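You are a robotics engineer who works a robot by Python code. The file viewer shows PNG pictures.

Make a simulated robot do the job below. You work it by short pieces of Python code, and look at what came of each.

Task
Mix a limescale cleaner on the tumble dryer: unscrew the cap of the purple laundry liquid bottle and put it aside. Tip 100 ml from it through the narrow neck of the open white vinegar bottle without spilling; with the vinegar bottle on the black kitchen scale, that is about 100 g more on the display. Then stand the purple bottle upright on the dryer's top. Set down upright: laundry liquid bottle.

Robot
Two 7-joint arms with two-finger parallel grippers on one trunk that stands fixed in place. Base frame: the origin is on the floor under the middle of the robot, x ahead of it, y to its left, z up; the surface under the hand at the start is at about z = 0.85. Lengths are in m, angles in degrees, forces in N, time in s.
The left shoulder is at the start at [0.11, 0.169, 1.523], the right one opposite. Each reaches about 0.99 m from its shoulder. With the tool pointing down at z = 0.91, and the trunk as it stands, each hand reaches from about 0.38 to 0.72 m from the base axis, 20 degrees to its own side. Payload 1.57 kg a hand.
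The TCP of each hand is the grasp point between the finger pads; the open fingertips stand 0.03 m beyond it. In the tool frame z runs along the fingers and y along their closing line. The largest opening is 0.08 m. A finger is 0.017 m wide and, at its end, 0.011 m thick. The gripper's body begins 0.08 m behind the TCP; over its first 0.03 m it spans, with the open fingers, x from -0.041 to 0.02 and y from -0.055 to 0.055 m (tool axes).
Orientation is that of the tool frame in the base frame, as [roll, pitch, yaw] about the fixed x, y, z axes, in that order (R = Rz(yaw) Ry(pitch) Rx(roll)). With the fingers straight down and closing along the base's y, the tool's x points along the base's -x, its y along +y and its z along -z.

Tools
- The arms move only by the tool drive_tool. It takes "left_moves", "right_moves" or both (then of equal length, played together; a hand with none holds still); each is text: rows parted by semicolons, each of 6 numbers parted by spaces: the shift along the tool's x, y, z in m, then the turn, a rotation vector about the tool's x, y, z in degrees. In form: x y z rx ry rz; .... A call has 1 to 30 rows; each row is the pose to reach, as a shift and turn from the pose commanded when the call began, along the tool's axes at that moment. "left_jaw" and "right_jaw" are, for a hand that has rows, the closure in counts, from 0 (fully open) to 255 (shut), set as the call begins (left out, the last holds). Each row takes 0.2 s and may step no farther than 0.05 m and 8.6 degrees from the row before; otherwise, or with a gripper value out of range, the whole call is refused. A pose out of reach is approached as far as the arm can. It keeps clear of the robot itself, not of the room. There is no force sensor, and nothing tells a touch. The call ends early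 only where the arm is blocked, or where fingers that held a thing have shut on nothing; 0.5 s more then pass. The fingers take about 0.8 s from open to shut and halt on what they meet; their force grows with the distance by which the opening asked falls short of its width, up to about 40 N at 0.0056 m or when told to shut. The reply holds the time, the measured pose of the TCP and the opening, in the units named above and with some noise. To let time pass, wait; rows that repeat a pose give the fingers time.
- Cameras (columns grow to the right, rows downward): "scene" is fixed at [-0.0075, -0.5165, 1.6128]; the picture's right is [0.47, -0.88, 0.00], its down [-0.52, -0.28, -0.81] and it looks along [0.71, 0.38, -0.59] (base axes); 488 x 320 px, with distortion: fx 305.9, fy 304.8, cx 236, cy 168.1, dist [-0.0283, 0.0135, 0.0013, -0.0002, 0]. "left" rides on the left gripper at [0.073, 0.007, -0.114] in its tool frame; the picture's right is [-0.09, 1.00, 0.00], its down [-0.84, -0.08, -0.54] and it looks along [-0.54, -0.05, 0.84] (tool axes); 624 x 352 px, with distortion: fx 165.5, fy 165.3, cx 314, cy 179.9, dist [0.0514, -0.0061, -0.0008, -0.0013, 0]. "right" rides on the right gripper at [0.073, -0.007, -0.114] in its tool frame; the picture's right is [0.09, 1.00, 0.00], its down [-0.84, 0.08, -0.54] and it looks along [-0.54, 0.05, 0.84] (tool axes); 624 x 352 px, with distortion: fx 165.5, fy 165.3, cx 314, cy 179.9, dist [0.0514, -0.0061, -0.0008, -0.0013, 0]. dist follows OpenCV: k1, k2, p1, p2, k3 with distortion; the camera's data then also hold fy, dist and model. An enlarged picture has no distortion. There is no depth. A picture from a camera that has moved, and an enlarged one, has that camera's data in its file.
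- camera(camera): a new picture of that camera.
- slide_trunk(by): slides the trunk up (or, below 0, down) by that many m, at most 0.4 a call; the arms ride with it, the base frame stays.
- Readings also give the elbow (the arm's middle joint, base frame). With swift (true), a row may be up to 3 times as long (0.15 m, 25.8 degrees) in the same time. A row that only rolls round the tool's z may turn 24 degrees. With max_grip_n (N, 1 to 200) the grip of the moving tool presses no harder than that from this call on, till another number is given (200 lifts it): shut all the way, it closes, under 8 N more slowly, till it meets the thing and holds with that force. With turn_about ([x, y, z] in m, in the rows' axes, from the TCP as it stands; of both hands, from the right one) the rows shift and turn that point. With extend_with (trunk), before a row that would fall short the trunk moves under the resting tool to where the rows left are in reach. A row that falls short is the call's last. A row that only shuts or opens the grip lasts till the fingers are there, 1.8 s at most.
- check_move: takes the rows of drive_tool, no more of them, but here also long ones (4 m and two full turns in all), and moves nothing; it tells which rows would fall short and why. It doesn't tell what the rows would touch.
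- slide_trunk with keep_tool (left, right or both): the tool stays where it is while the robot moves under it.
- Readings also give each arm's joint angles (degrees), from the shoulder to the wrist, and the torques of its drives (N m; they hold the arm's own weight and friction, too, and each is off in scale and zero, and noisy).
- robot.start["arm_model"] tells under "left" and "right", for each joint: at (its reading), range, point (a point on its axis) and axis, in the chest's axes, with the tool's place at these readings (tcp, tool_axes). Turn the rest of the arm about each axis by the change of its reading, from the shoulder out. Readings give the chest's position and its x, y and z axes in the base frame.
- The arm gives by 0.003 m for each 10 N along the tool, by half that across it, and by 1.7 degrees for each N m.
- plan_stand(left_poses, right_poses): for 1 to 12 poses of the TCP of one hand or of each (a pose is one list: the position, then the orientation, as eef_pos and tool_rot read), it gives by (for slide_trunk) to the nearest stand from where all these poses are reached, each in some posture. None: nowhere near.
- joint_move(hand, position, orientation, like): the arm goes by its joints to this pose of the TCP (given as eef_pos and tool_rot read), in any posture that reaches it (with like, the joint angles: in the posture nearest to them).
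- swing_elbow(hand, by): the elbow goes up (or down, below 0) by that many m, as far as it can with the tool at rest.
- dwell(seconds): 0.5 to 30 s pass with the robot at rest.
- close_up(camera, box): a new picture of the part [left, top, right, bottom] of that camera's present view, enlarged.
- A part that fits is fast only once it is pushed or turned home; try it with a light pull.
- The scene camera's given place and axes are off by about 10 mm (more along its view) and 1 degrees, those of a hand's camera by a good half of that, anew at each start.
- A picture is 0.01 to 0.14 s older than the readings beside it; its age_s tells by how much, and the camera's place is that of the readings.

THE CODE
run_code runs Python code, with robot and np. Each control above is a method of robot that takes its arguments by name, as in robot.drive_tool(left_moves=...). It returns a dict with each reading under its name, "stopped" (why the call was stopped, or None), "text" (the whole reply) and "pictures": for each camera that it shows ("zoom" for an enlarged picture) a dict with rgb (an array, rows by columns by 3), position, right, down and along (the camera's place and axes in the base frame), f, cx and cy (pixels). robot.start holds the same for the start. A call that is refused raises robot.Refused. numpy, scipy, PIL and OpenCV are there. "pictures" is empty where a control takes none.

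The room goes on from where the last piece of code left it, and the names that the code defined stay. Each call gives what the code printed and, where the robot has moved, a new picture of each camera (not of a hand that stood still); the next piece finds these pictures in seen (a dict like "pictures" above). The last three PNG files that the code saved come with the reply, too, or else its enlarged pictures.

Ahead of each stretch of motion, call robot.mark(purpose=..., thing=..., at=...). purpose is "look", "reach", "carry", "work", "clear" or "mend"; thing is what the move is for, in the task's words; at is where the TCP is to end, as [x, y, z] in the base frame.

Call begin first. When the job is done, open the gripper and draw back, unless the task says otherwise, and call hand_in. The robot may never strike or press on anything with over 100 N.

Request:
begin()

```text
The code runs in /workdir/runs/start0.
clock: 0.0
left_eef_pos: [0.6553, 0.1693, 1.2694]
left_tool_rot: [-179.9, -0.1, 179.9]
left_opening: 0.0799
left_joint angles: [47.5, 37.3, -29.2, 4.7, 21.3, -39.6, 19.7]
left_joint torques: [-0.57, 8.85, 3.54, 2.18, -0.12, -0.12, 0.03]
left_elbow: [0.4697, 0.2348, 1.4856]
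right_eef_pos: [0.6548, -0.1688, 1.1862]
right_tool_rot: [180.0, -0.1, -180.0]
right_opening: 0.08
right_joint angles: [50.1, 30.3, -33.4, 7.1, 1.1, -39.5, 17.2]
right_joint torques: [-0.76, 12.65, -0.47, 4.98, -0.03, -0.18, -0.06]
right_elbow: [0.4672, -0.2261, 1.4055]
trunk travel left (down, up): [-0.837, 0.053]
chest position: [0.0051, -0.0011, 1.4386]
chest axes: [[1.0, 0.0, -0.0034], [0.0, 1.0, 0.0], [0.0034, 0.0, 1.0]]
at 0 s; pictures: scene, right, left
```

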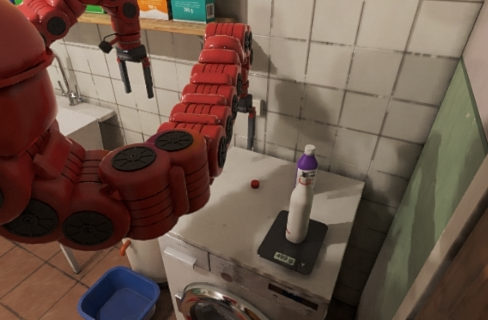

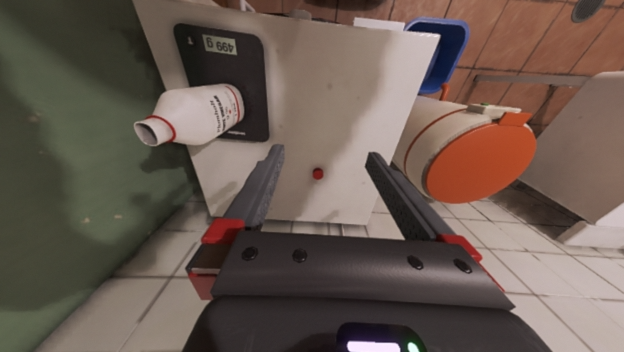

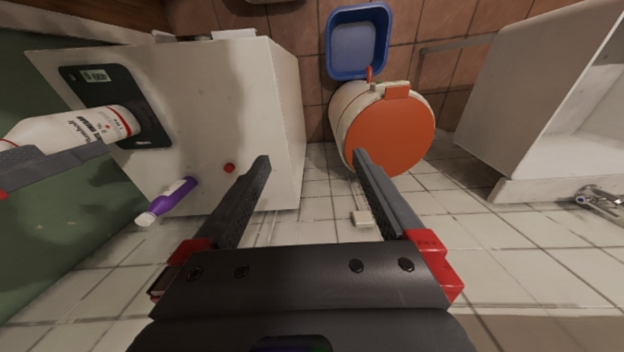

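```python
import json
s=robot.start
print(s.keys())
for k,v in s.items():
    if k not in('pictures','text'): print(k,v)
for k,v in s['pictures'].items():
    print(k,{a:b for a,b in v.items() if a!='rgb'})
z=robot.close_up(camera='scene',box=[240,130,360,280])
print(z['text'])
print({a:b for a,b in z['pictures']['zoom'].items() if a!='rgb'}, z['pictures']['zoom']['rgb'].shape)
z_s=z['pictures']['zoom']
z=robot.close_up(camera='left',box=[110,140,250,240]); z_l=z['pictures']['zoom']
z=robot.close_up(camera='right',box=[120,10,290,170]); z_r=z['pictures']['zoom']
```

```text
dict_keys(['stopped', 'text', 'clock', 'left_eef_pos', 'left_tool_rot', 'left_opening', 'left_joint angles', 'left_joint torques', 'left_elbow', 'right_eef_pos', 'right_tool_rot', 'right_opening', 'right_joint angles', 'right_joint torques', 'right_elbow', 'trunk travel left (down, up)', 'chest position', 'chest axes', 'pictures', 'arm_model'])
stopped None
clock 0.0
left_eef_pos [0.6553, 0.1693, 1.2694]
left_tool_rot [-179.9, -0.1, 179.9]
left_opening 0.0799
left_joint angles [47.5, 37.3, -29.2, 4.7, 21.3, -39.6, 19.7]
left_joint torques [-0.57, 8.85, 3.54, 2.18, -0.12, -0.12, 0.03]
left_elbow [0.4697, 0.2348, 1.4856]
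right_eef_pos [0.6548, -0.1688, 1.1862]
right_tool_rot [180.0, -0.1, -180.0]
right_opening 0.08
right_joint angles [50.1, 30.3, -33.4, 7.1, 1.1, -39.5, 17.2]
right_joint torques [-0.76, 12.65, -0.47, 4.98, -0.03, -0.18, -0.06]
right_elbow [0.4672, -0.2261, 1.4055]
trunk travel left (down, up) [-0.837, 0.053]
chest position [0.0051, -0.0011, 1.4386]
chest axes [[1.0, 0.0, -0.0034], [0.0, 1.0, 0.0], [0.0034, 0.0, 1.0]]
arm_model {'left': {'at': [47.55, 37.3, -29.21, 4.72, 21.33, -39.64, 19.66], 'range': [[-141.0, 141.0], [-24.0, 37.0], [-36.0, 36.0], [-17.0, 37.0], [-164.0, 164.0], [-39.0, 39.0], [-172.0, 172.0]], 'point': [[0.1049, 0.1694, 0.0859], [0.1664, 0.2361, -0.06], [0.2545, 0.2909, -0.0194], [0.4648, 0.2339, 0.052], [0.5122, 0.2169, 0.0801], [0.6451, 0.1694, 0.0521], [0.6455, 0.1694, -0.0079]], 'axis': [[-0.0034, 0.0, 1.0], [2.2136, -2.0249, 0.0075], [-0.5097, -0.5504, 1.854], [-0.5844, -3.7467, -1.273], [-0.8218, 0.294, -0.488], [-1.0092, -2.8252, -0.0026], [-0.0052, 0.001, 1.0]], 'slides': [False, False, False, False, False, False, False], 'tcp': [0.6463, 0.1692, -0.1629], 'tool_axes': [[-1.0, -0.0001, -0.0052], [-0.0001, 1.0, -0.001], [0.0052, -0.001, -1.0]]}, 'right': {'at': [50.11, 30.35, -33.4, 7.08, 1.06, -39.53, 17.22], 'range': [[-141.0, 141.0], [-24.0, 37.0], [-36.0, 36.0], [-17.0, 37.0], [-164.0, 164.0], [-39.0, 39.0], [-172.0, 172.0]], 'point': [[0.1049, -0.1694, 0.0859], [0.1563, -0.2302, -0.0768], [0.2483, -0.291, -0.0746], [0.4624, -0.226, -0.0302], [0.5106, -0.211, -0.0024], [0.6455, -0.1693, -0.0309], [0.6458, -0.1693, -0.0909]], 'axis': [[0.0034, 0.0, -1.0], [-2.3019, -1.9238, -0.0078], [0.03, -0.0278, -1.9996], [1.1484, -3.831, 0.0706], [0.8362, 0.2595, 0.4832], [0.8871, -2.8659, 0.0043], [0.0054, 0.0002, -1.0]], 'slides': [False, False, False,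 False, False, False, False], 'tcp': [0.6467, -0.1693, -0.2459], 'tool_axes': [[-1.0, 0.0004, -0.0054], [0.0004, 1.0, 0.0002], [0.0054, 0.0002, -1.0]]}}
scene {'position': array([-0.0075, -0.5165,  1.6128]), 'right': array([ 0.4715, -0.8818,  0.    ]), 'down': array([-0.5195, -0.2778, -0.808 ]), 'along': array([ 0.7126,  0.381 , -0.5891]), 'f': 305.9, 'cx': 236.0, 'cy': 168.1, 'fy': 304.8, 'dist': array([-0.0283,  0.0135,  0.0013, -0.0002,  0.    ]), 'model': 'radial', 'age_s': 0.126}
right {'position': array([ 0.5826, -0.1757,  1.3009]), 'right': array([-9.240e-02,  9.957e-01,  9.000e-04]), 'down': array([0.8379, 0.0773, 0.5403]), 'along': array([ 0.5379,  0.0506, -0.8415]), 'f': 165.5, 'cx': 314.0, 'cy': 179.9, 'fy': 165.3, 'dist': array([ 0.0514, -0.0061, -0.0008, -0.0013,  0.    ]), 'model': 'radial', 'age_s': 0.124}
left {'position': array([0.5823, 0.1762, 1.3842]), 'right': array([ 9.080e-02,  9.959e-01, -7.000e-04]), 'down': array([ 0.8374, -0.076 ,  0.5412]), 'along': array([ 0.5389, -0.0497, -0.8408]), 'f': 165.5, 'cx': 314.0, 'cy': 179.9, 'fy': 165.3, 'dist': array([ 0.0514, -0.0061, -0.0008, -0.0013,  0.    ]), 'model': 'radial', 'age_s': 0.125}
2.12 times; it has an f, cx and cy of its own
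{'position': array([-0.0075, -0.5165,  1.6128]), 'right': array([ 0.4715, -0.8818,  0.    ]), 'down': array([-0.5195, -0.2778, -0.808 ]), 'along': array([ 0.7126,  0.381 , -0.5891]), 'f': 648.5, 'cx': 107.4, 'cy': 81.6, 'age_s': 0.126} (321, 488, 3)
at 0 s; pictures: 002_zoom.png, 003_zoom.png, 004_zoom.png
```

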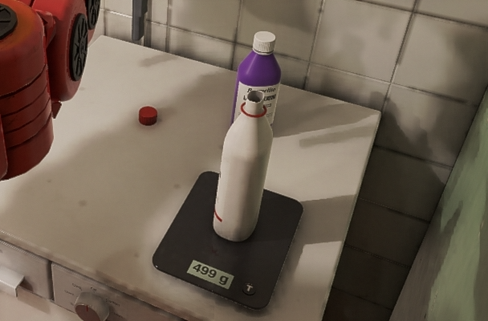

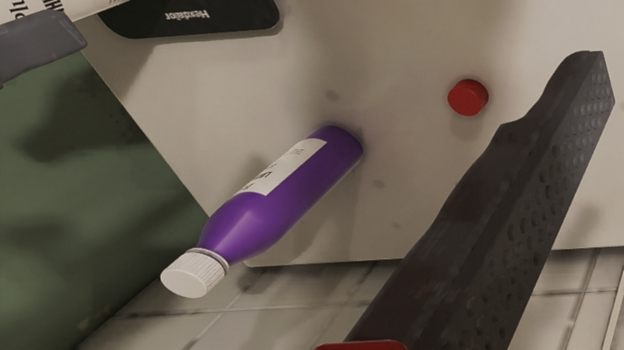

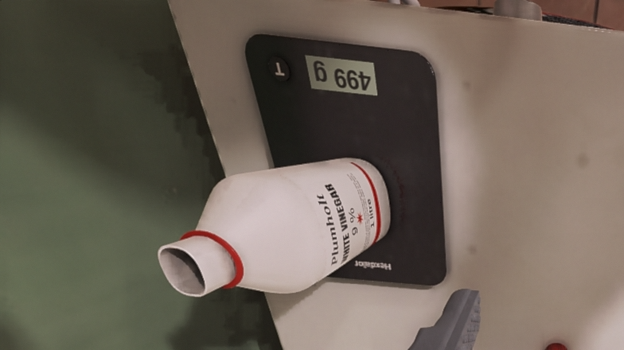

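```python
from PIL import Image
import cv2
from scipy.spatial.transform import Rotation as Rot
def ray(p,u,v):
    if 'dist' in p and p['dist'] is not None:
        K=np.array([[p['f'],0,p['cx']],[0,p.get('fy',p['f']),p['cy']],[0,0,1]])
        x,y=cv2.undistortPoints(np.array([[[u,v]]],float),K,np.array(p['dist']))[0,0]
    else:
        x=(u-p['cx'])/p['f']; y=(v-p['cy'])/p['f']
    d=np.array(p['along'])+x*np.array(p['right'])+y*np.array(p['down'])
    return np.array(p['position']),d/np.linalg.norm(d)
def proj(p,X):
    X=np.atleast_2d(X)-np.array(p['position'])
    z=X@np.array(p['along']); x=X@np.array(p['right'])/z; y=X@np.array(p['down'])/z
    if 'dist' in p and p['dist'] is not None:
        k1,k2,p1,p2,k3=p['dist']; r2=x*x+y*y; f=1+k1*r2+k2*r2*r2+k3*r2**3
        x,y=x*f+2*p1*x*y+p2*(r2+2*x*x), y*f+p1*(r2+2*y*y)+2*p2*x*y
    return np.stack([p['f']*x+p['cx'],p.get('fy',p['f'])*y+p['cy']],-1)
def tri(*rs):
    A=np.zeros((3,3));b=np.zeros(3)
    for o,d in rs:
        M=np.eye(3)-np.outer(d,d);A+=M;b+=M@o
    X=np.linalg.solve(A,b)
    return X,[float(np.linalg.norm(np.cross(X-o,d))) for o,d in rs]
def onz(r,z):
    o,d=r; return o+d*(z-o[2])/d[2]
def zoom(cam,box):
    return robot.close_up(camera=cam,box=box)['pictures']['zoom']
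def save(p,name,sc=1):
    im=Image.fromarray(p['rgb'] if isinstance(p,dict) else p)
    if sc!=1: im=im.resize((int(im.width*sc),int(im.height*sc)),Image.BICUBIC)
    im.save(name)
np.set_printoptions(precision=4,suppress=True)
zs1=zoom('scene',[270,138,350,190])
zl1=zoom('left',[110,170,214,229])
zr1=zoom('right',[110,100,214,159])
save(zs1,'a.png',2);save(zl1,'b.png',2);save(zr1,'c.png',2)
```

```text
at 0 s; pictures: a.png, b.png, c.png
```

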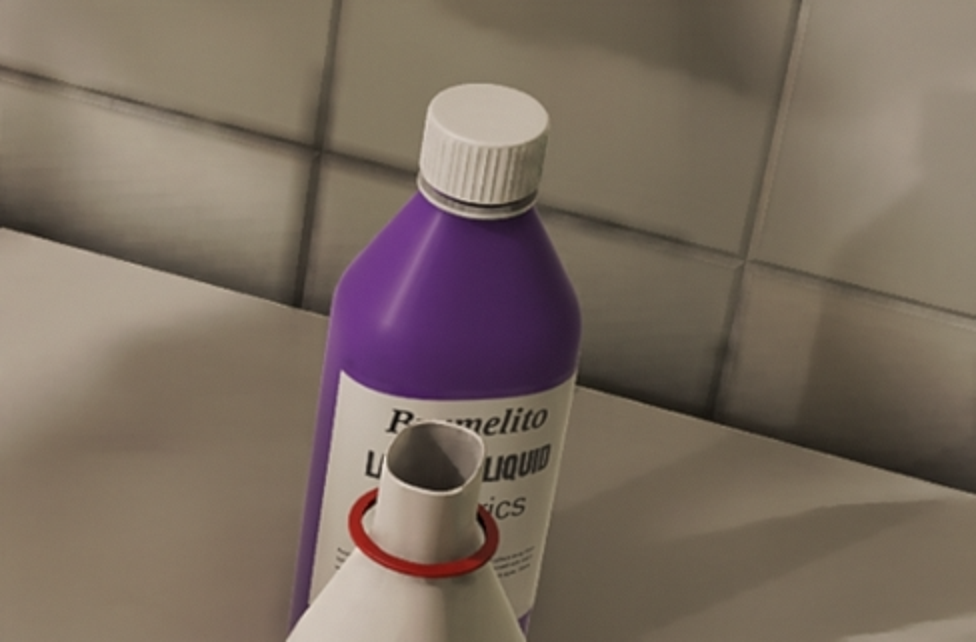

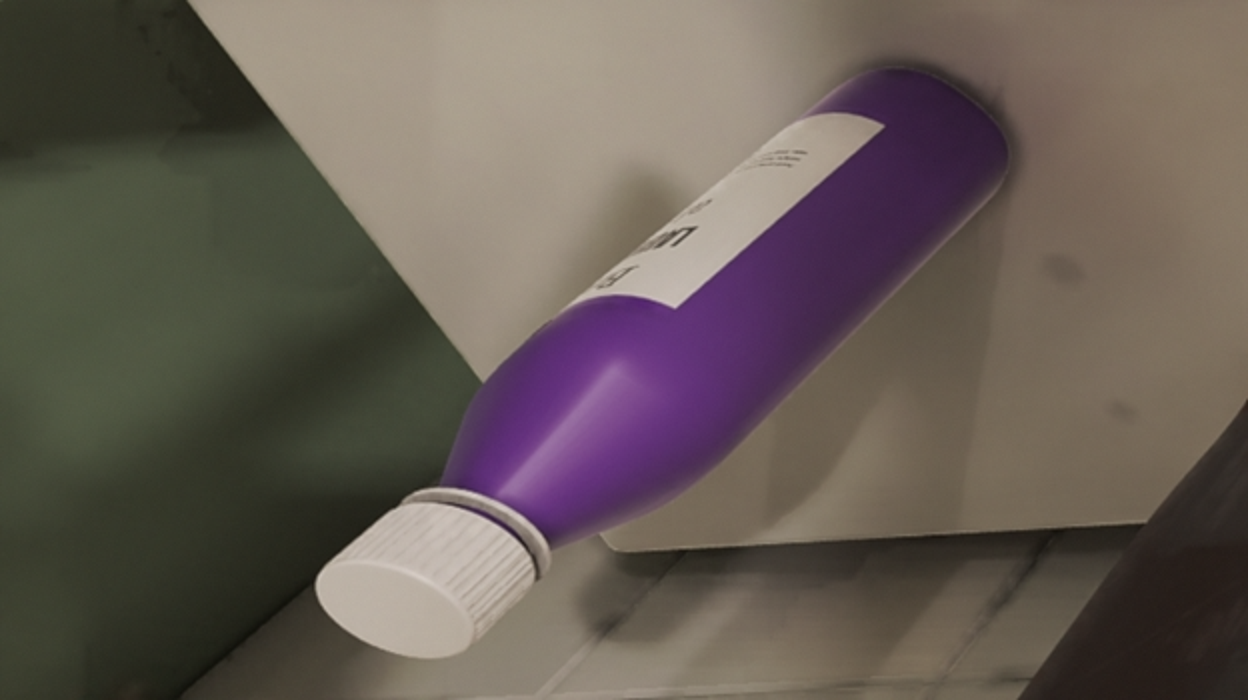

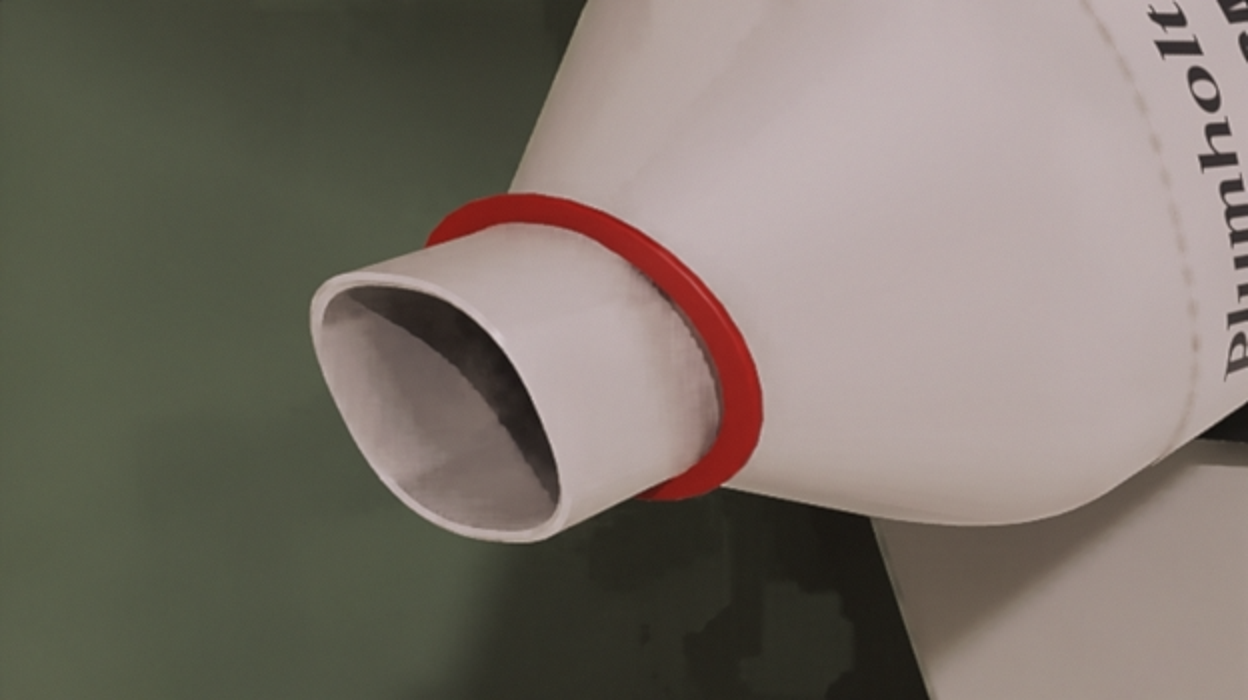

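```python
S=s['pictures']
def r2(p,u,v,sc=2): return ray(p,(u+0.5)/sc-0.5,(v+0.5)/sc-0.5)
print('cap top',tri(r2(zs1,489,116),r2(zl1,395,609)))
print('mouth',tri(r2(zs1,434,456),r2(zr1,439,408)))
print('red cap top', tri(ray(z_s,148,112),ray(z_l,465,99),ray(S['right'],318,174)))
print('red cap top', tri(ray(z_l,465,99),ray(S['right'],318,174)))
# dryer corners
print('front left', tri(ray(S['right'],440,35),ray(S['left'],268,36)))
print('back left', tri(ray(S['right'],367,226),ray(S['left'],299,209)))
print('back right', tri(ray(z_s,381,112),r2(zl1,612,550)))
for n,(u,v) in dict(a=(440,35),b=(367,226)).items(): print(n,onz(ray(S['right'],u,v),0.85))
for n,(u,v) in dict(a=(268,36),b=(299,209),c=(24,51)).items(): print(n,onz(ray(S['left'],u,v),0.85))
print(onz(r2(zl1,612,550),.85), onz(ray(z_s,381,112),.85))
print('base of purple',onz(r2(zl1,920,140),.85))
zl2=zoom('left',[0,50,200,200]); save(zl2,'a.png',2)
zs2=zoom('scene',[240,200,360,280]); save(zs2,'b.png',2)
save(S['scene'],'c.png',2.5)
```

```text
cap top (array([ 0.8926, -0.3215,  1.0531]), [0.003106615369528518, 0.0031066153695281785])
mouth (array([ 0.6683, -0.3691,  1.1008]), [0.003936934187520777, 0.003936934187520849])
red cap top (array([ 0.8356, -0.1443,  0.8737]), [0.004540605997205059, 0.0007553609009218528, 0.004626907305591368])
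red cap top (array([ 0.8311, -0.1406,  0.8796]), [0.0008279639986483327, 0.0008279639986483675])
front left (array([0.5042, 0.0721, 0.8492]), [0.0007153661646332915, 0.0007153661646332572])
back left (array([1.0525, 0.07  , 0.8644]), [0.0017517328003043605, 0.0017517328003045158])
back right (array([ 1.0561, -0.5202,  0.8552]), [0.004950234467858995, 0.004950234467858927])
a [0.5037 0.0717 0.85  ]
b [1.0654 0.0777 0.85  ]
a [0.5051 0.0723 0.85  ]
b [1.0679 0.0665 0.85  ]
c [ 0.4973 -0.5121  0.85  ]
[ 1.0545 -0.5208  0.85  ] [ 1.0719 -0.5214  0.85  ]
base of purple [ 0.891  -0.3202  0.85  ]
at 0 s; pictures: a.png, b.png, c.png
```

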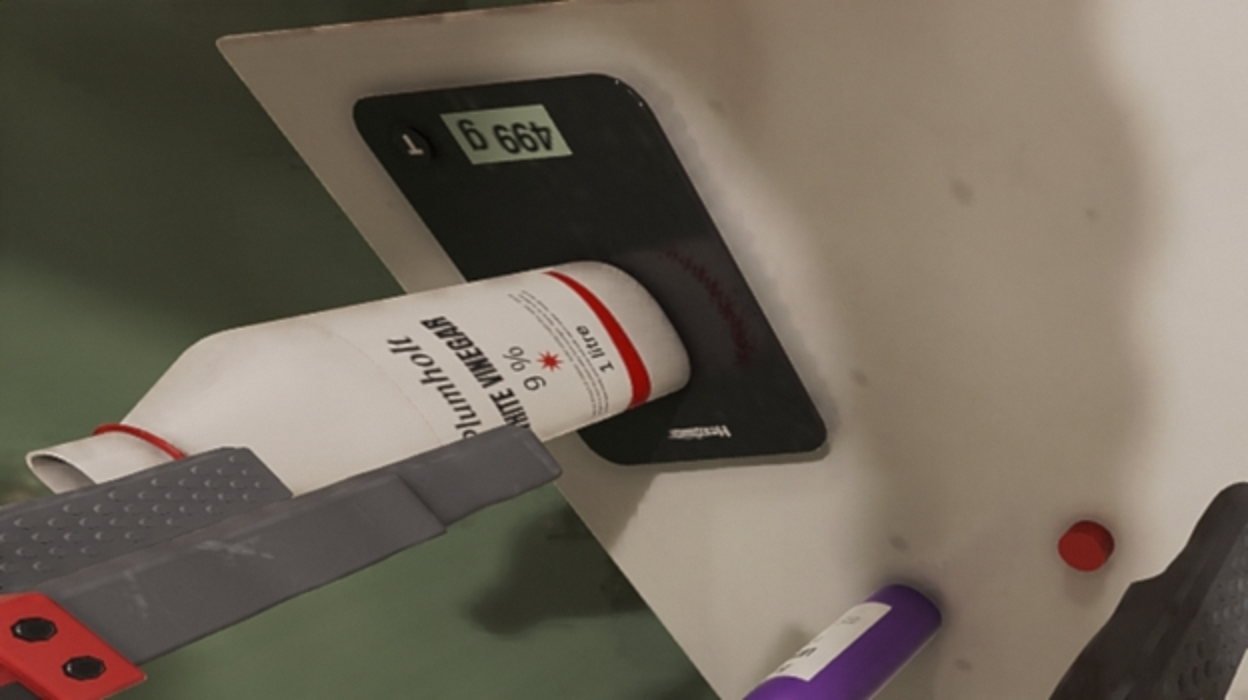

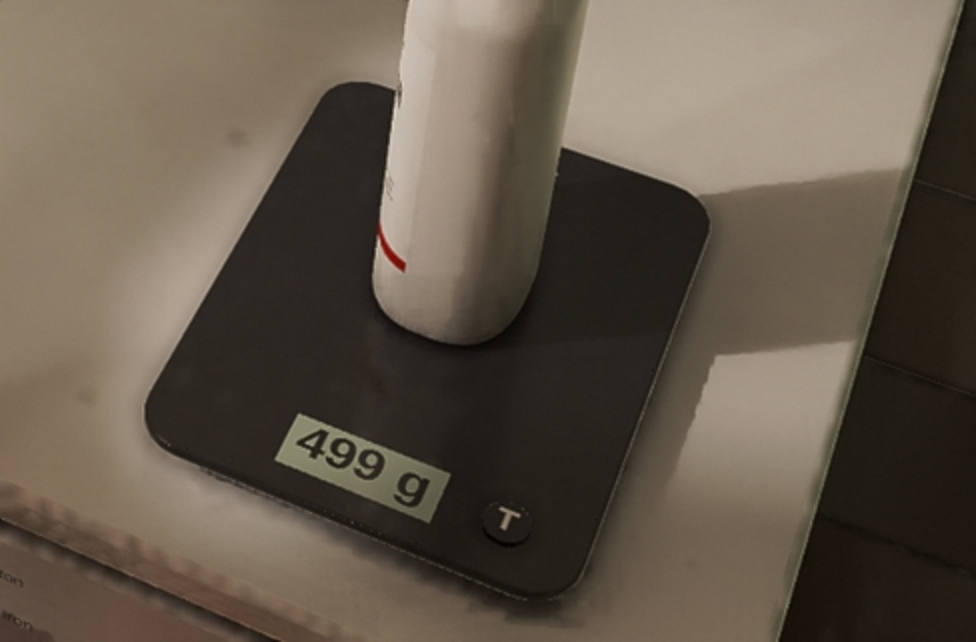

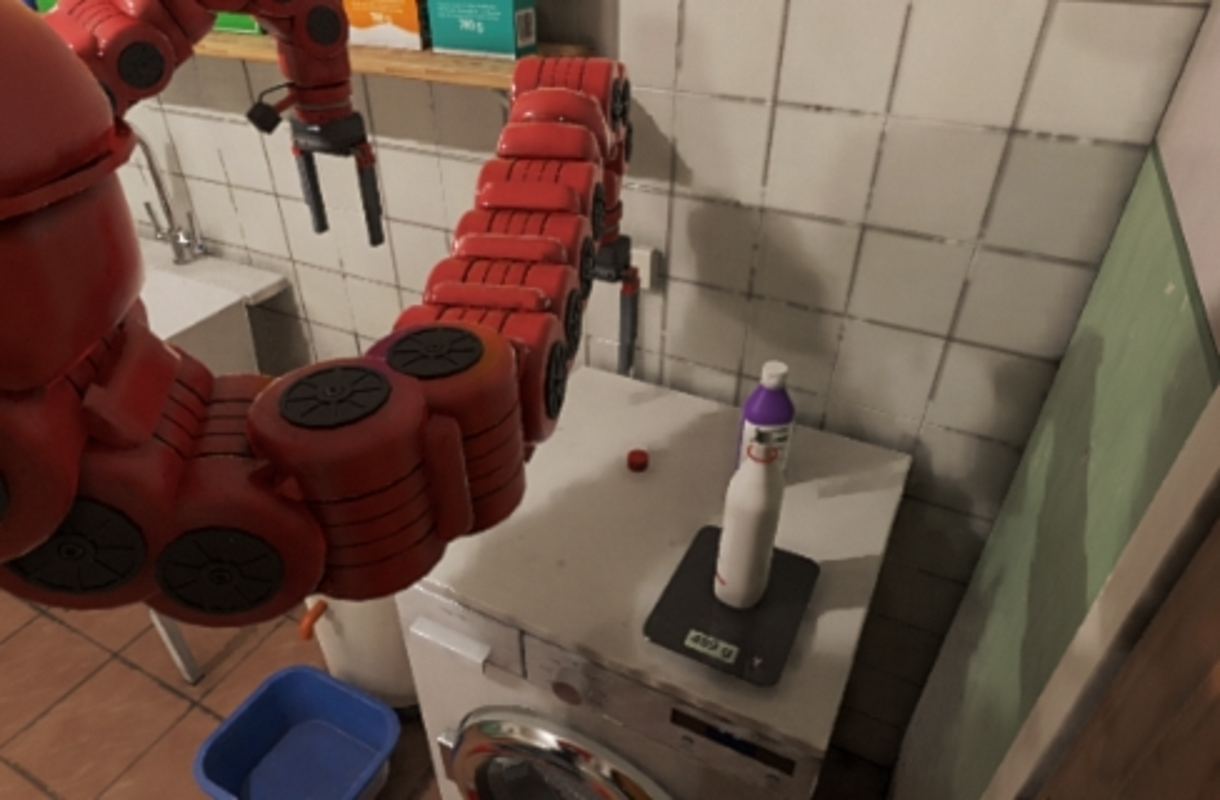

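```python
zs3=zoom('scene',[260,160,340,212]); save(zs3,'a.png',2)
zr2=zoom('right',[170,150,310,240]); save(zr2,'b.png',2)
zs4=zoom('scene',[0,0,250,160]); save(zs4,'c.png',2)
for p in (zs1,zl1,zr1): print({a:b for a,b in p.items() if a!='rgb'})
```

```text
{'position': array([-0.0075, -0.5165,  1.6128]), 'right': array([ 0.4715, -0.8818,  0.    ]), 'down': array([-0.5195, -0.2778, -0.808 ]), 'along': array([ 0.7126,  0.381 , -0.5891]), 'f': 1856.3, 'cx': -206.7, 'cy': 186.0, 'age_s': 0.126}
{'position': array([0.5823, 0.1762, 1.3842]), 'right': array([ 0.0908,  0.9959, -0.0007]), 'down': array([ 0.8374, -0.076 ,  0.5412]), 'along': array([ 0.5389, -0.0497, -0.8408]), 'f': 1002.2, 'cx': 1189.1, 'cy': 58.6, 'age_s': 0.125}
{'position': array([ 0.5826, -0.1757,  1.3009]), 'right': array([-0.0924,  0.9957,  0.0009]), 'down': array([0.8379, 0.0773, 0.5403]), 'along': array([ 0.5379,  0.0506, -0.8415]), 'f': 996.9, 'cx': 1182.0, 'cy': 467.7, 'age_s': 0.124}
at 0 s; pictures: a.png, b.png, c.png
```

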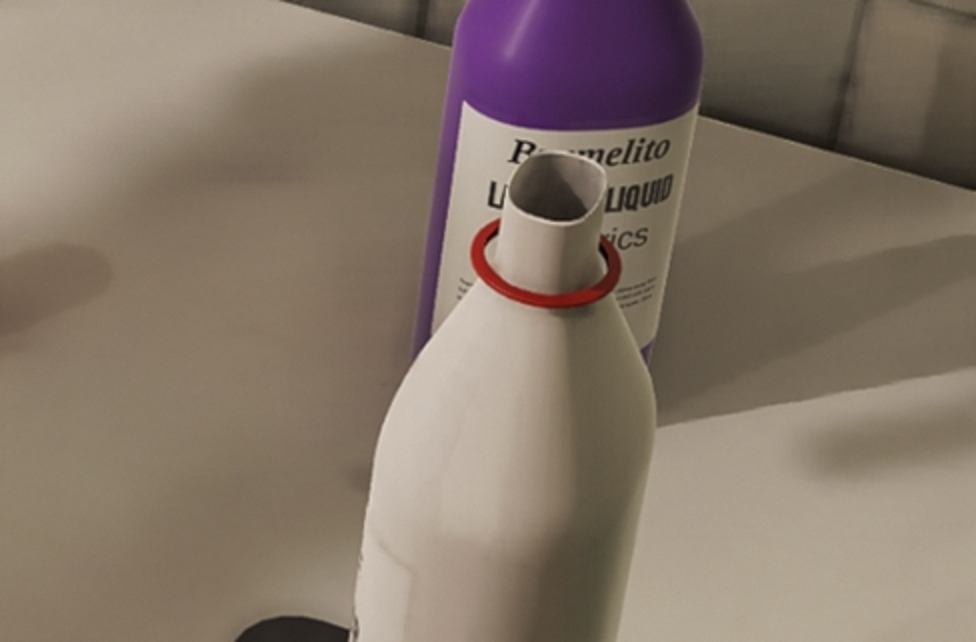

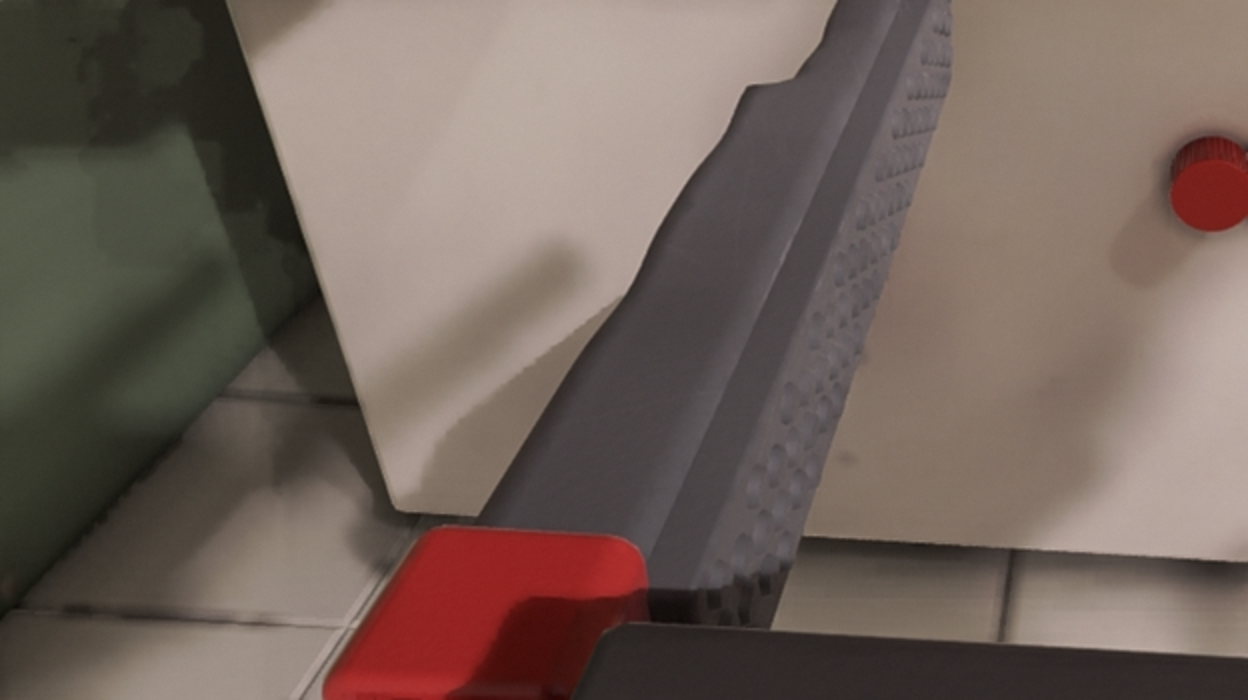

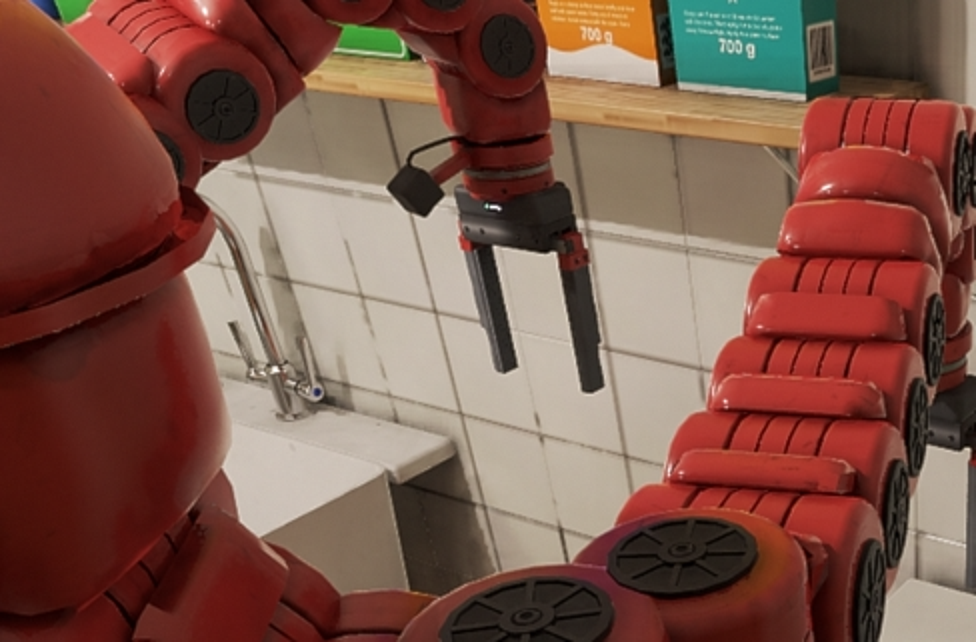

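```python
c,e=tri(r2(zs1,341,371),r2(zl1,678,307)); print('label corner',c,e)
zc=c[2]
print('scene label top'); 
for q in [(341,371),(365,385),(400,394),(450,399),(500,398),(545,390),(575,377)]: print(onz(r2(zs1,*q),zc)-onz(r2(zs1,489,116),1.053))
print('left label top')
for q in [(678,307),(650,299),(620,295),(595,297),(575,303)]: print(onz(r2(zl1,*q),zc)-onz(r2(zl1,395,609),1.053))
print('left bottom')
for q in [(865,71),(895,67),(930,75),(965,95),(990,118),(1006,145),(1007,165)]: print(onz(r2(zl1,*q),0.853)-onz(r2(zl1,395,609),1.053))
def axdist(r,c):
    o,d=r; dh=d[:2]/np.linalg.norm(d[:2]); n=np.array([-dh[1],dh[0]]); t=(c[:2]-o[:2])@dh/np.linalg.norm(d[:2])
    return round(float((o[:2]-c[:2])@n),4), round(float(o[2]+t*d[2]),4), round(float(np.degrees(np.arctan2(dh[1],dh[0]))),1)
cs=onz(r2(zs1,489,116),1.053); cl=onz(r2(zl1,395,609),1.053)
print(cs,cl)
for q in [(428,110),(550,122),(329,320),(321,380),(312,450),(301,530),(290,620),(581,330),(577,380),(563,460),(547,540),(531,625)]: print('s',q,axdist(r2(zs1,*q),cs))
for q in [(322,571),(466,650),(545,325),(620,262),(700,197),(780,131),(840,85),(740,442),(820,362),(900,285),(960,224),(995,188)]: print('l',q,axdist(r2(zl1,*q),cl))
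def onx(r,x):
    o,d=r; return o+d*(x-o[0])/d[0]
def ony(r,y):
    o,d=r; return o+d*(y-o[1])/d[1]
print('wall/floor',onz(ray(S['left'],320,141),0), onz(ray(S['right'],500,125),0))
for x in (1.1,): print('shelf back end',onx(r2(zs4,920,82),x))
for x in (0.85,0.9,0.95): print('shelf front',onx(r2(zs4,800,125),x),onx(r2(zs4,330,65),x))
for x in (1.1,): print('corner',onx(r2(S['scene'],1155,145,2.5),x),onx(r2(S['scene'],900,760,2.5),x))
```

```text
label corner [ 0.8671 -0.2968  0.9729] [0.002563108726686107, 0.002563108726686281]
scene label top
[-0.0271  0.0244 -0.0801]
[-0.0305  0.016  -0.0801]
[-0.0299  0.0056 -0.0801]
[-0.0255 -0.008  -0.0801]
[-0.0182 -0.0206 -0.0801]
[-0.0082 -0.031  -0.0801]
[ 0.0022 -0.0369 -0.0801]
left label top
[-0.0243  0.0233 -0.0801]
[-0.0275  0.0175 -0.0801]
[-0.0294  0.0105 -0.0801]
[-0.0294  0.0036 -0.0801]
[-0.028  -0.0027 -0.0801]
left bottom
[-0.0255 -0.0049 -0.2   ]
[-0.0261  0.0051 -0.2   ]
[-0.0223  0.0146 -0.2   ]
[-0.0143  0.022  -0.2   ]
[-0.0053  0.0258 -0.2   ]
[ 0.005   0.0261 -0.2   ]
[ 0.0124  0.0229 -0.2   ]
[ 0.8985 -0.3213  1.053 ] [ 0.8886 -0.3172  1.053 ]
s (428, 110) (0.0169, 1.0523, 13.2)
s (550, 122) (-0.0168, 1.0541, 11.1)
s (329, 320) (0.0359, 0.9763, 14.4)
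s (321, 380) (0.0357, 0.9543, 14.4)
s (312, 450) (0.0353, 0.9279, 14.3)
s (301, 530) (0.0352, 0.8968, 14.3)
s (290, 620) (0.0346, 0.8607, 14.3)
s (581, 330) (-0.0358, 0.9867, 9.9)
s (577, 380) (-0.0374, 0.9691, 9.8)
s (563, 460) (-0.0379, 0.9396, 9.8)
s (547, 540) (-0.0378, 0.9091, 9.8)
s (531, 625) (-0.0379, 0.8756, 9.8)
l (322, 571) (-0.016, 1.0537, -59.7)
l (466, 650) (0.0167, 1.0537, -56.5)
l (545, 325) (-0.0262, 0.9744, -60.8)
l (620, 262) (-0.0265, 0.9475, -60.8)
l (700, 197) (-0.0265, 0.9167, -60.8)
l (780, 131) (-0.0266, 0.8825, -60.8)
l (840, 85) (-0.026, 0.8556, -60.7)
l (740, 442) (0.0261, 0.973, -55.6)
l (820, 362) (0.0259, 0.9394, -55.6)
l (900, 285) (0.0262, 0.903, -55.6)
l (960, 224) (0.0258, 0.8719, -55.6)
l (995, 188) (0.0255, 0.8524, -55.7)
wall/floor [1.0769 0.1822 0.    ] [0.8084 1.2292 0.    ]
shelf back end [1.1    0.0778 1.3956]
shelf front [0.85   0.0538 1.404 ] [0.85   0.6037 1.4061]
shelf front [0.9    0.087  1.3919] [0.9    0.669  1.3941]
shelf front [0.95   0.1203 1.3797] [0.95   0.7343 1.382 ]
corner [ 1.1    -0.6724  1.3561] [ 1.1    -0.6858  0.0459]
at 0 s; pictures: none, as the robot has not moved
```

```python
def Rside(head,pitch=0,roll=0):
    # tool z along heading, pitched down by pitch; tool x up; then roll about tool z
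    h=np.radians(head);p=np.radians(pitch)
    z=np.array([np.cos(h)*np.cos(p),np.sin(h)*np.cos(p),-np.sin(p)])
    x=np.array([np.cos(h)*np.sin(p),np.sin(h)*np.sin(p),np.cos(p)])
    y=np.cross(z,x)
    return Rot.from_matrix(np.stack([x,y,z],1))*Rot.from_euler('z',roll,degrees=True)
def Rdown(xhead):
    h=np.radians(xhead); x=np.array([np.cos(h),np.sin(h),0]); z=np.array([0,0,-1.]); 
    return Rot.from_matrix(np.stack([x,np.cross(z,x),z],1))
def pose(p,R): return [float(a) for a in p]+[float(a) for a in R.as_euler('xyz',degrees=True)]
import warnings; warnings.filterwarnings('ignore')
for head in (-63,-55,-45):
  for pitch in (1,15,30):
    r=robot.plan_stand(left_poses=[pose([0.89,-0.32,0.96],Rside(head,pitch))])
    print(head,pitch,r['text'])
print(r)
print(robot.check_move(left_moves='0 -0.1 0.05 0 0 0'))
```

```text
-63 1 by: None
-63 15 by: None
-63 30 by: None
-55 1 by: None
-55 15 by: None
-55 30 by: None
-45 1 by: None
-45 15 by: None
-45 30 by: None
{'stopped': None, 'text': 'by: None', 'by': None, 'pictures': {}}
{'stopped': None, 'text': 'every row is in reach', 'every row is in reach': '', 'pictures': {}}
at 0 s; pictures: scene
```

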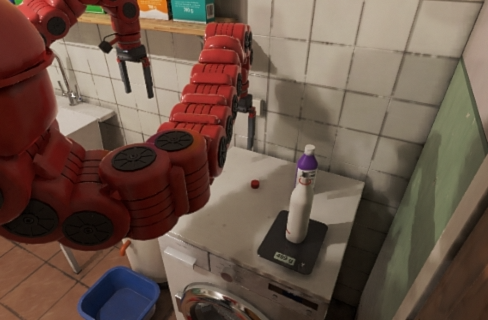

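```python
import time
t=time.time()
for hand in ('left','right'):
  for head in (-63,-45,-30,-15,0,20):
    out=[]
    for pitch in (1,20,40):
        r=robot.plan_stand(**{hand+'_poses':[pose([0.89,-0.32,0.96],Rside(head,pitch))]})
        out.append(r['by'])
    print(hand,head,out,round(time.time()-t,1))
```

```text
left -63 [None, None, None] 0.5
left -45 [None, None, None] 1.0
left -30 [None, None, None] 1.5
left -15 [None, None, None] 2.1
left 0 [None, None, None] 2.6
left 20 [None, None, None] 3.0
right -63 [None, None, None] 3.5
right -45 [-0.5, -0.4, None] 4.1
right -30 [-0.4, -0.4, -0.3] 4.6
right -15 [-0.4, -0.4, -0.4] 5.1
right 0 [-0.4, -0.4, -0.4] 5.6
right 20 [-0.5, -0.4, None] 6.2
at 0 s; pictures: scene
```

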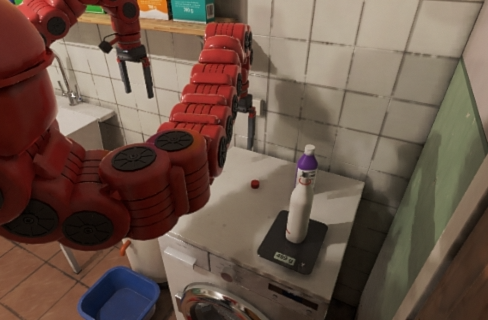

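```python
from scipy.optimize import least_squares
AM=s['arm_model']
# unwind model to zero posture to read off axes
def simpleFK(hand,q):
    m=AM[hand]; R=Rot.identity(); t=np.zeros(3); pts=[];axs=[]
    for i in range(7):
        p=R.apply(m['point'][i])+t; a=R.apply(m['axis'][i]); pts.append(p);axs.append(a)
        dR=Rot.from_rotvec(a*np.radians(q[i]-m['at'][i]))
        t=dR.apply(t-p)+p; R=dR*R
    return R.apply(m['tcp'])+t, R.as_matrix()@np.array(m['tool_axes']).T, np.array(pts),np.array(axs)
for h in AM:
    a=simpleFK(h,np.zeros(7)); print(h); [print(x) for x in a]
```

```text
left
[ 0.1334  0.1412 -0.7777]
[[-1.      0.      0.0038]
 [ 0.      1.     -0.0001]
 [-0.0038 -0.0001 -1.    ]]
[[ 0.1049  0.1694  0.0859]
 [ 0.1958  0.1694 -0.0599]
 [ 0.1962  0.1413 -0.1677]
 [ 0.2253  0.1413 -0.3951]
 [ 0.2255  0.1413 -0.4528]
 [ 0.1325  0.1412 -0.5627]
 [ 0.1328  0.1413 -0.6227]]
[[-0.0034  0.      1.    ]
 [-0.0001 -3.0001 -0.    ]
 [ 2.     -0.0001  0.0066]
 [-0.0002 -4.      0.0003]
 [-0.0036  0.0001  1.    ]
 [-0.0002 -3.      0.0002]
 [-0.0038  0.0001  1.    ]]
right
[ 0.1357 -0.1377 -0.7892]
[[-1.      0.0001  0.0029]
 [ 0.0001  1.      0.0001]
 [-0.0029  0.0001 -1.    ]]
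[[ 0.1049 -0.1694  0.0859]
 [ 0.1847 -0.1694 -0.0767]
 [ 0.185  -0.1378 -0.1824]
 [ 0.2278 -0.1377 -0.4064]
 [ 0.2279 -0.1377 -0.4641]
 [ 0.1351 -0.1377 -0.5742]
 [ 0.1352 -0.1377 -0.6342]]
[[ 0.0034  0.     -1.    ]
 [-0.0002 -3.      0.    ]
 [-2.      0.0001 -0.0064]
 [-0.0001 -4.     -0.0004]
 [ 0.0029  0.     -1.    ]
 [-0.0001 -3.0001 -0.0003]
 [ 0.0029  0.0001 -1.    ]]
at 0 s; pictures: none, as the robot has not moved
```

```python
JIDX=[0,1,1,1,2,2,3,3,3,3,4,5,5,5,6]
def rotm(ax,a):
    c,s_=np.cos(a),np.sin(a)
    if ax==0: return np.array([[1,0,0],[0,c,-s_],[0,s_,c]])
    if ax==1: return np.array([[c,0,s_],[0,1,0],[-s_,0,c]])
    return np.array([[c,-s_,0],[s_,c,0],[0,0,1]])
def chain(hand,q,L):
    sg=1 if hand=='left' else -1
    ax=[(2,sg),(1,-1),(0,sg),(1,-1),(2,sg),(1,-1),(2,sg)]
    p=np.array([0.1049,0.1694*sg,0.0859]); R=rotm(1,-0.0034); P=[]
    for k,j in enumerate(JIDX):
        P.append(p); R=R@rotm(ax[j][0],ax[j][1]*np.radians(q[j])); p=p-R[:,2]*L[k]
    P.append(p)
    return np.array(P),R@np.diag([-1,1,-1.])
def res(L):
    out=[]
    for h in AM:
        P,R=chain(h,AM[h]['at'],L)
        for j in range(7): out+=list(P[:-1][np.array(JIDX)==j].mean(0)-AM[h]['point'][j])
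        out+=list(P[-1]-AM[h]['tcp'])
    return np.r_[out,0.002*(L[:-1]-0.06)]
f=least_squares(res,np.ones(15)*0.06); LL=f.x; print(LL,LL.sum(),np.abs(f.fun).max())
Rch=rotm(1,0.0034)
def FK(hand,q,cz):
    P,R=chain(hand,q,LL); return P@Rch.T+np.array([0.0051,0,cz]),Rch@R
for h in AM:
    P,R=FK(h,AM[h]['at'],1.4386); print(P,R)
```

```text
[-0.169   0.7056 -0.5979  0.3107  0.0569 -0.7544  1.8031  0.0372 -1.6425
  0.8433 -0.1028  0.4565 -0.3517  0.2121  0.155 ] 0.9620644852468966 0.029342456233104885
[[ 0.1103  0.1694  1.5241]
 [ 0.1103  0.1694  1.6931]
 [ 0.3989  0.4849  1.1318]
 [ 0.0098  0.0596  1.2906]
 [ 0.2044  0.2723  1.4064]
 [ 0.256   0.2875  1.425 ]
 [-0.4657  0.4508  1.2776]
 [ 1.2159  0.021   1.7663]
 [ 1.2495  0.0114  1.7791]
 [-0.1728  0.4667  1.0952]
 [ 0.5218  0.2189  1.5043]
 [ 0.4371  0.2491  1.4544]
 [ 0.8596  0.0982  1.3702]
 [ 0.6479  0.1739  1.6407]
 [ 0.6482  0.1737  1.4286]
 [ 0.6485  0.1736  1.2736]] [[-1.     -0.0002  0.0015]
 [-0.0002  1.     -0.0009]
 [-0.0015 -0.0009 -1.    ]]
[[ 0.1103 -0.1694  1.5241]
 [ 0.1103 -0.1694  1.6931]
 [ 0.3389 -0.443   1.0842]
 [ 0.0046 -0.0429  1.3768]
 [ 0.2038 -0.2812  1.3825]
 [ 0.2583 -0.2976  1.3833]
 [-0.4644 -0.5143  1.3779]
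 [ 1.2469  0.0028  1.613 ]
 [ 1.2814  0.0133  1.6224]
 [-0.178  -0.4348  1.0164]
 [ 0.5284 -0.2159  1.4217]
 [ 0.4422 -0.2426  1.3723]
 [ 0.8706 -0.1101  1.2868]
 [ 0.6561 -0.1763  1.5575]
 [ 0.6566 -0.1763  1.3454]
 [ 0.657  -0.1763  1.1904]] [[-1.      0.0004  0.0025]
 [ 0.0004  1.      0.0001]
 [-0.0025  0.0001 -1.    ]]
at 0 s; pictures: none, as the robot has not moved
```

```python
def res(L):
    out=[]
    for h in AM:
        P,R=chain(h,AM[h]['at'],L)
        for j in range(7): out+=list(P[:-1][np.array(JIDX)==j][-1]-AM[h]['point'][j])
        out+=list(P[-1]-AM[h]['tcp'])
    return np.r_[out,0.02*(L[:-1]-0.058)]
f=least_squares(res,np.ones(15)*0.06); LL=f.x; print(LL,LL.sum(),np.abs(f.fun).max())
for h in AM:
    P,R=FK(h,AM[h]['at'],1.4386); print(P,R)
```

```text
[0.0859 0.0562 0.0584 0.0576 0.0575 0.0601 0.0552 0.0551 0.06   0.0576
 0.055  0.0568 0.0581 0.06   0.155 ] 0.9884590827234312 0.0005571299740375417
[[0.1103 0.1694 1.5241]
 [0.1103 0.1694 1.4383]
 [0.1333 0.1945 1.3936]
 [0.1713 0.236  1.3781]
 [0.2073 0.2755 1.3996]
 [0.2595 0.2909 1.4183]
 [0.317  0.2779 1.4301]
 [0.3685 0.2647 1.445 ]
 [0.4182 0.2505 1.464 ]
 [0.4701 0.2339 1.489 ]
 [0.5176 0.2169 1.5169]
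 [0.5629 0.2008 1.5436]
 [0.6154 0.182  1.5332]
 [0.6504 0.1695 1.4885]
 [0.6505 0.1694 1.4285]
 [0.6507 0.1693 1.2734]] [[-1.     -0.0002  0.0015]
 [-0.0002  1.     -0.0009]
 [-0.0015 -0.0009 -1.    ]]
[[ 0.1103 -0.1694  1.5241]
 [ 0.1103 -0.1694  1.4383]
 [ 0.1285 -0.1912  1.3898]
 [ 0.1611 -0.2302  1.3612]
 [ 0.1981 -0.2744  1.3623]
 [ 0.2532 -0.291   1.3632]
 [ 0.3107 -0.2737  1.3636]
 [ 0.3631 -0.2579  1.3708]
 [ 0.4141 -0.2423  1.3847]
 [ 0.4674 -0.226   1.4068]
 [ 0.5157 -0.211   1.4345]
 [ 0.5618 -0.1967  1.461 ]
 [ 0.615  -0.1803  1.4503]
 [ 0.6505 -0.1693  1.4056]
 [ 0.6507 -0.1693  1.3456]
 [ 0.6511 -0.1693  1.1906]] [[-1.      0.0004  0.0025]
 [ 0.0004  1.      0.0001]
 [-0.0025  0.0001 -1.    ]]
at 0 s; pictures: none, as the robot has not moved
```

```python
RNG=np.array(AM['left']['range'])
OFF=np.array([0.004,0,-0.004])
def FKw(hand,q,by):
    P,R=FK(hand,q,1.4386+by); return P+OFF,R
MULT=np.array([1,3,2,4,1,3,1.])
def IK(hand,p,R,by,q0,qref=None,w=1e-4):
    Rm=R.as_matrix(); qref=np.array(q0 if qref is None else qref,float)
    def f(q):
        P,Rq=FKw(hand,q,by)
        return np.r_[P[-1]-p,0.2*Rot.from_matrix(Rm.T@Rq).as_rotvec(),w*np.radians(q-qref)*MULT*10]
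    q0=np.clip(q0,RNG[:,0]+.01,RNG[:,1]-.01)
    r=least_squares(f,q0,bounds=(RNG[:,0],RNG[:,1]),max_nfev=60)
    return r.x,np.linalg.norm(r.fun[:3]),np.degrees(np.linalg.norm(r.fun[3:6])/0.2)
np.set_printoptions(precision=3,suppress=True,linewidth=160)
for by in (-0.3,-0.4):
  for head in (-45,-55,-63):
    for pitch in (0,15):
      for q0 in ([5,25,0,0,90,-15,90],[5,25,0,0,-90,15,-90],[5,25,0,0,90,15,90],[5,25,0,0,-90,-15,-90])[2:]:
        q,e,er=IK('right',np.array([0.885,-0.313,0.96]),Rside(head,pitch),by,q0)
        print(by,head,pitch,q.round(0),round(e,4),round(er,1))
print('bin top',tri(ray(S['left'],396,92),ray(S['right'],516,120)))
```

```text
-0.3 -45 0 [-2. 24. -2.  4. 88. 17. 92.] 0.0 0.0
-0.3 -45 0 [ -2.  24.  -2.   4. -92. -17. -88.] 0.0 0.0
-0.3 -45 15 [ 13.  26. -12.   4. 108.  20.  72.] 0.0 0.0
-0.3 -45 15 [  13.   26.  -12.    4.  -72.  -20. -108.] 0.0 0.0
-0.3 -55 0 [ -4.  28.  -2.  -2.  83.  20. 106.] 0.0114 3.4
-0.3 -55 0 [ -4.  28.  -2.  -2. -97. -20. -74.] 0.0114 3.4
-0.3 -55 15 [ -4.  30.  -2.  -2. 104.  20.  89.] 0.0086 2.5
-0.3 -55 15 [ -4.  30.  -2.  -2. -76. -20. -91.] 0.0086 2.5
-0.3 -63 0 [ -5.  29.  -2.  -2.  85.  22. 104.] 0.0245 7.7
-0.3 -63 0 [ -5.  29.  -2.  -2. -95. -22. -76.] 0.0245 7.7
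-0.3 -63 15 [ -5.  30.  -2.  -2. 104.  21.  91.] 0.0217 6.7
-0.3 -63 15 [ -5.  30.  -2.  -2. -76. -21. -89.] 0.0217 6.7
-0.4 -45 0 [ 6. 26. -8.  7. 98. 18. 71.] 0.0 0.0
-0.4 -45 0 [   6.   26.   -8.    7.  -82.  -18. -109.] 0.0 0.0
-0.4 -45 15 [ 15.  30. -13.   5. 116.  22.  61.] 0.0 0.0
-0.4 -45 15 [  15.   30.  -13.    5.  -64.  -22. -119.] 0.0 0.0
-0.4 -55 0 [-5. 32. -2. -2. 88. 21. 95.] 0.005 1.5
-0.4 -55 0 [ -5.  32.  -2.  -2. -92. -21. -85.] 0.005 1.5
-0.4 -55 15 [ -4.  34.  -2.  -2. 109.  21.  79.] 0.0068 2.1
-0.4 -55 15 [  -4.   34.   -2.   -2.  -71.  -21. -101.] 0.0068 2.1
-0.4 -63 0 [-6. 32. -2. -2. 89. 22. 95.] 0.0186 5.9
-0.4 -63 0 [ -6.  32.  -2.  -2. -91. -22. -85.] 0.0186 5.9
-0.4 -63 15 [ -5.  34.  -2.  -2. 107.  22.  82.] 0.0197 6.3
-0.4 -63 15 [ -5.  34.  -2.  -2. -73. -22. -98.] 0.0197 6.3
bin top (array([0.661, 0.436, 0.767]), [0.0027172374032686, 0.002717237403268742])
at 0 s; pictures: none, as the robot has not moved
```

```python
np.set_printoptions(precision=4,suppress=True,linewidth=160)
inner_r=[(321,325),(328,298),(352,286),(395,287),(440,298),(480,325),(510,365),(535,415),(552,460),(558,500),(545,523),(515,531),(470,524),(425,502),(385,465),(352,410),(330,360)]
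inner_s=[(387,464),(392,446),(406,430),(430,423),(457,426),(476,436),(481,450),(475,470),(461,486),(440,490),(412,485),(395,476)]
for zz in (1.09,1.10,1.11):
    A=np.array([onz(r2(zr1,*q),zz) for q in inner_r]); B=np.array([onz(r2(zs1,*q),zz) for q in inner_s])
    for X in (A,B):
        print(zz,cv2.fitEllipse((X[:,:2]*1000).astype(np.float32)))
cv=onz(r2(zs1,434,456),1.10)
for q in [(502,185),(609,190),(497,255),(601,262),(477,287),(612,300),(440,335),(640,350),(400,390),(655,400),(378,440),(650,460),(362,550),(632,560)]: print(q,axdist(r2(zs3,*q),cv))
print('scale corners')
for q in [(176,25),(262,36),(269,141)]: print(onz(ray(S['right'],*q),0.872))
print('display', tri(r2(zs2,298,414),r2(zl2,542,104),ray(z_r,373,62)))
print('display', tri(r2(zl2,571,155),ray(z_r,378,96)),tri(r2(zl2,542,104),ray(z_r,373,62)))
```

```text
1.09 ((669.5451049804688, -374.7221984863281), (20.360809326171875, 28.07613754272461), 93.4574966430664)
1.09 ((688.645751953125, -367.2557067871094), (20.59490203857422, 27.628662109375), 87.58842468261719)
1.1 ((665.4225463867188, -365.2853698730469), (19.3953800201416, 26.744915008544922), 93.45745086669922)
1.1 ((675.3300170898438, -370.11041259765625), (20.200946807861328, 27.10014533996582), 87.58844757080078)
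1.11 ((661.2999877929688, -355.84857177734375), (18.42995262145996, 25.413625717163086), 93.45742797851562)
1.11 ((662.0142822265625, -372.9651184082031), (19.807016372680664, 26.571697235107422), 87.58849334716797)
(502, 185) (0.012, 1.0981, 13.1)
(609, 190) (-0.0116, 1.1017, 11.2)
(497, 255) (0.0107, 1.078, 13.0)
(601, 262) (-0.0127, 1.0811, 11.1)
(477, 287) (0.014, 1.0678, 13.3)
(612, 300) (-0.0166, 1.0709, 10.8)
(440, 335) (0.0207, 1.052, 13.8)
(640, 350) (-0.0249, 1.0582, 10.1)
(400, 390) (0.0281, 1.0337, 14.4)
(655, 400) (-0.0303, 1.0445, 9.6)
(378, 440) (0.0316, 1.0173, 14.7)
(650, 460) (-0.0319, 1.0263, 9.5)
(362, 550) (0.0317, 0.9811, 14.7)
(632, 560) (-0.0323, 0.9943, 9.5)
scale corners
[ 0.5411 -0.435   0.872 ]
[ 0.5376 -0.2798  0.872 ]
[ 0.7453 -0.2803  0.872 ]
display (array([ 0.551 , -0.3376,  0.8782]), [0.014771004257523186, 0.008510654990025802, 0.006863711543788871])
display (array([ 0.5703, -0.3293,  0.8806]), [0.001982091259460537, 0.0019820912594604024]) (array([ 0.5462, -0.3316,  0.8768]), [0.0018611374739491084, 0.001861137473949269])
at 0 s; pictures: none, as the robot has not moved
```

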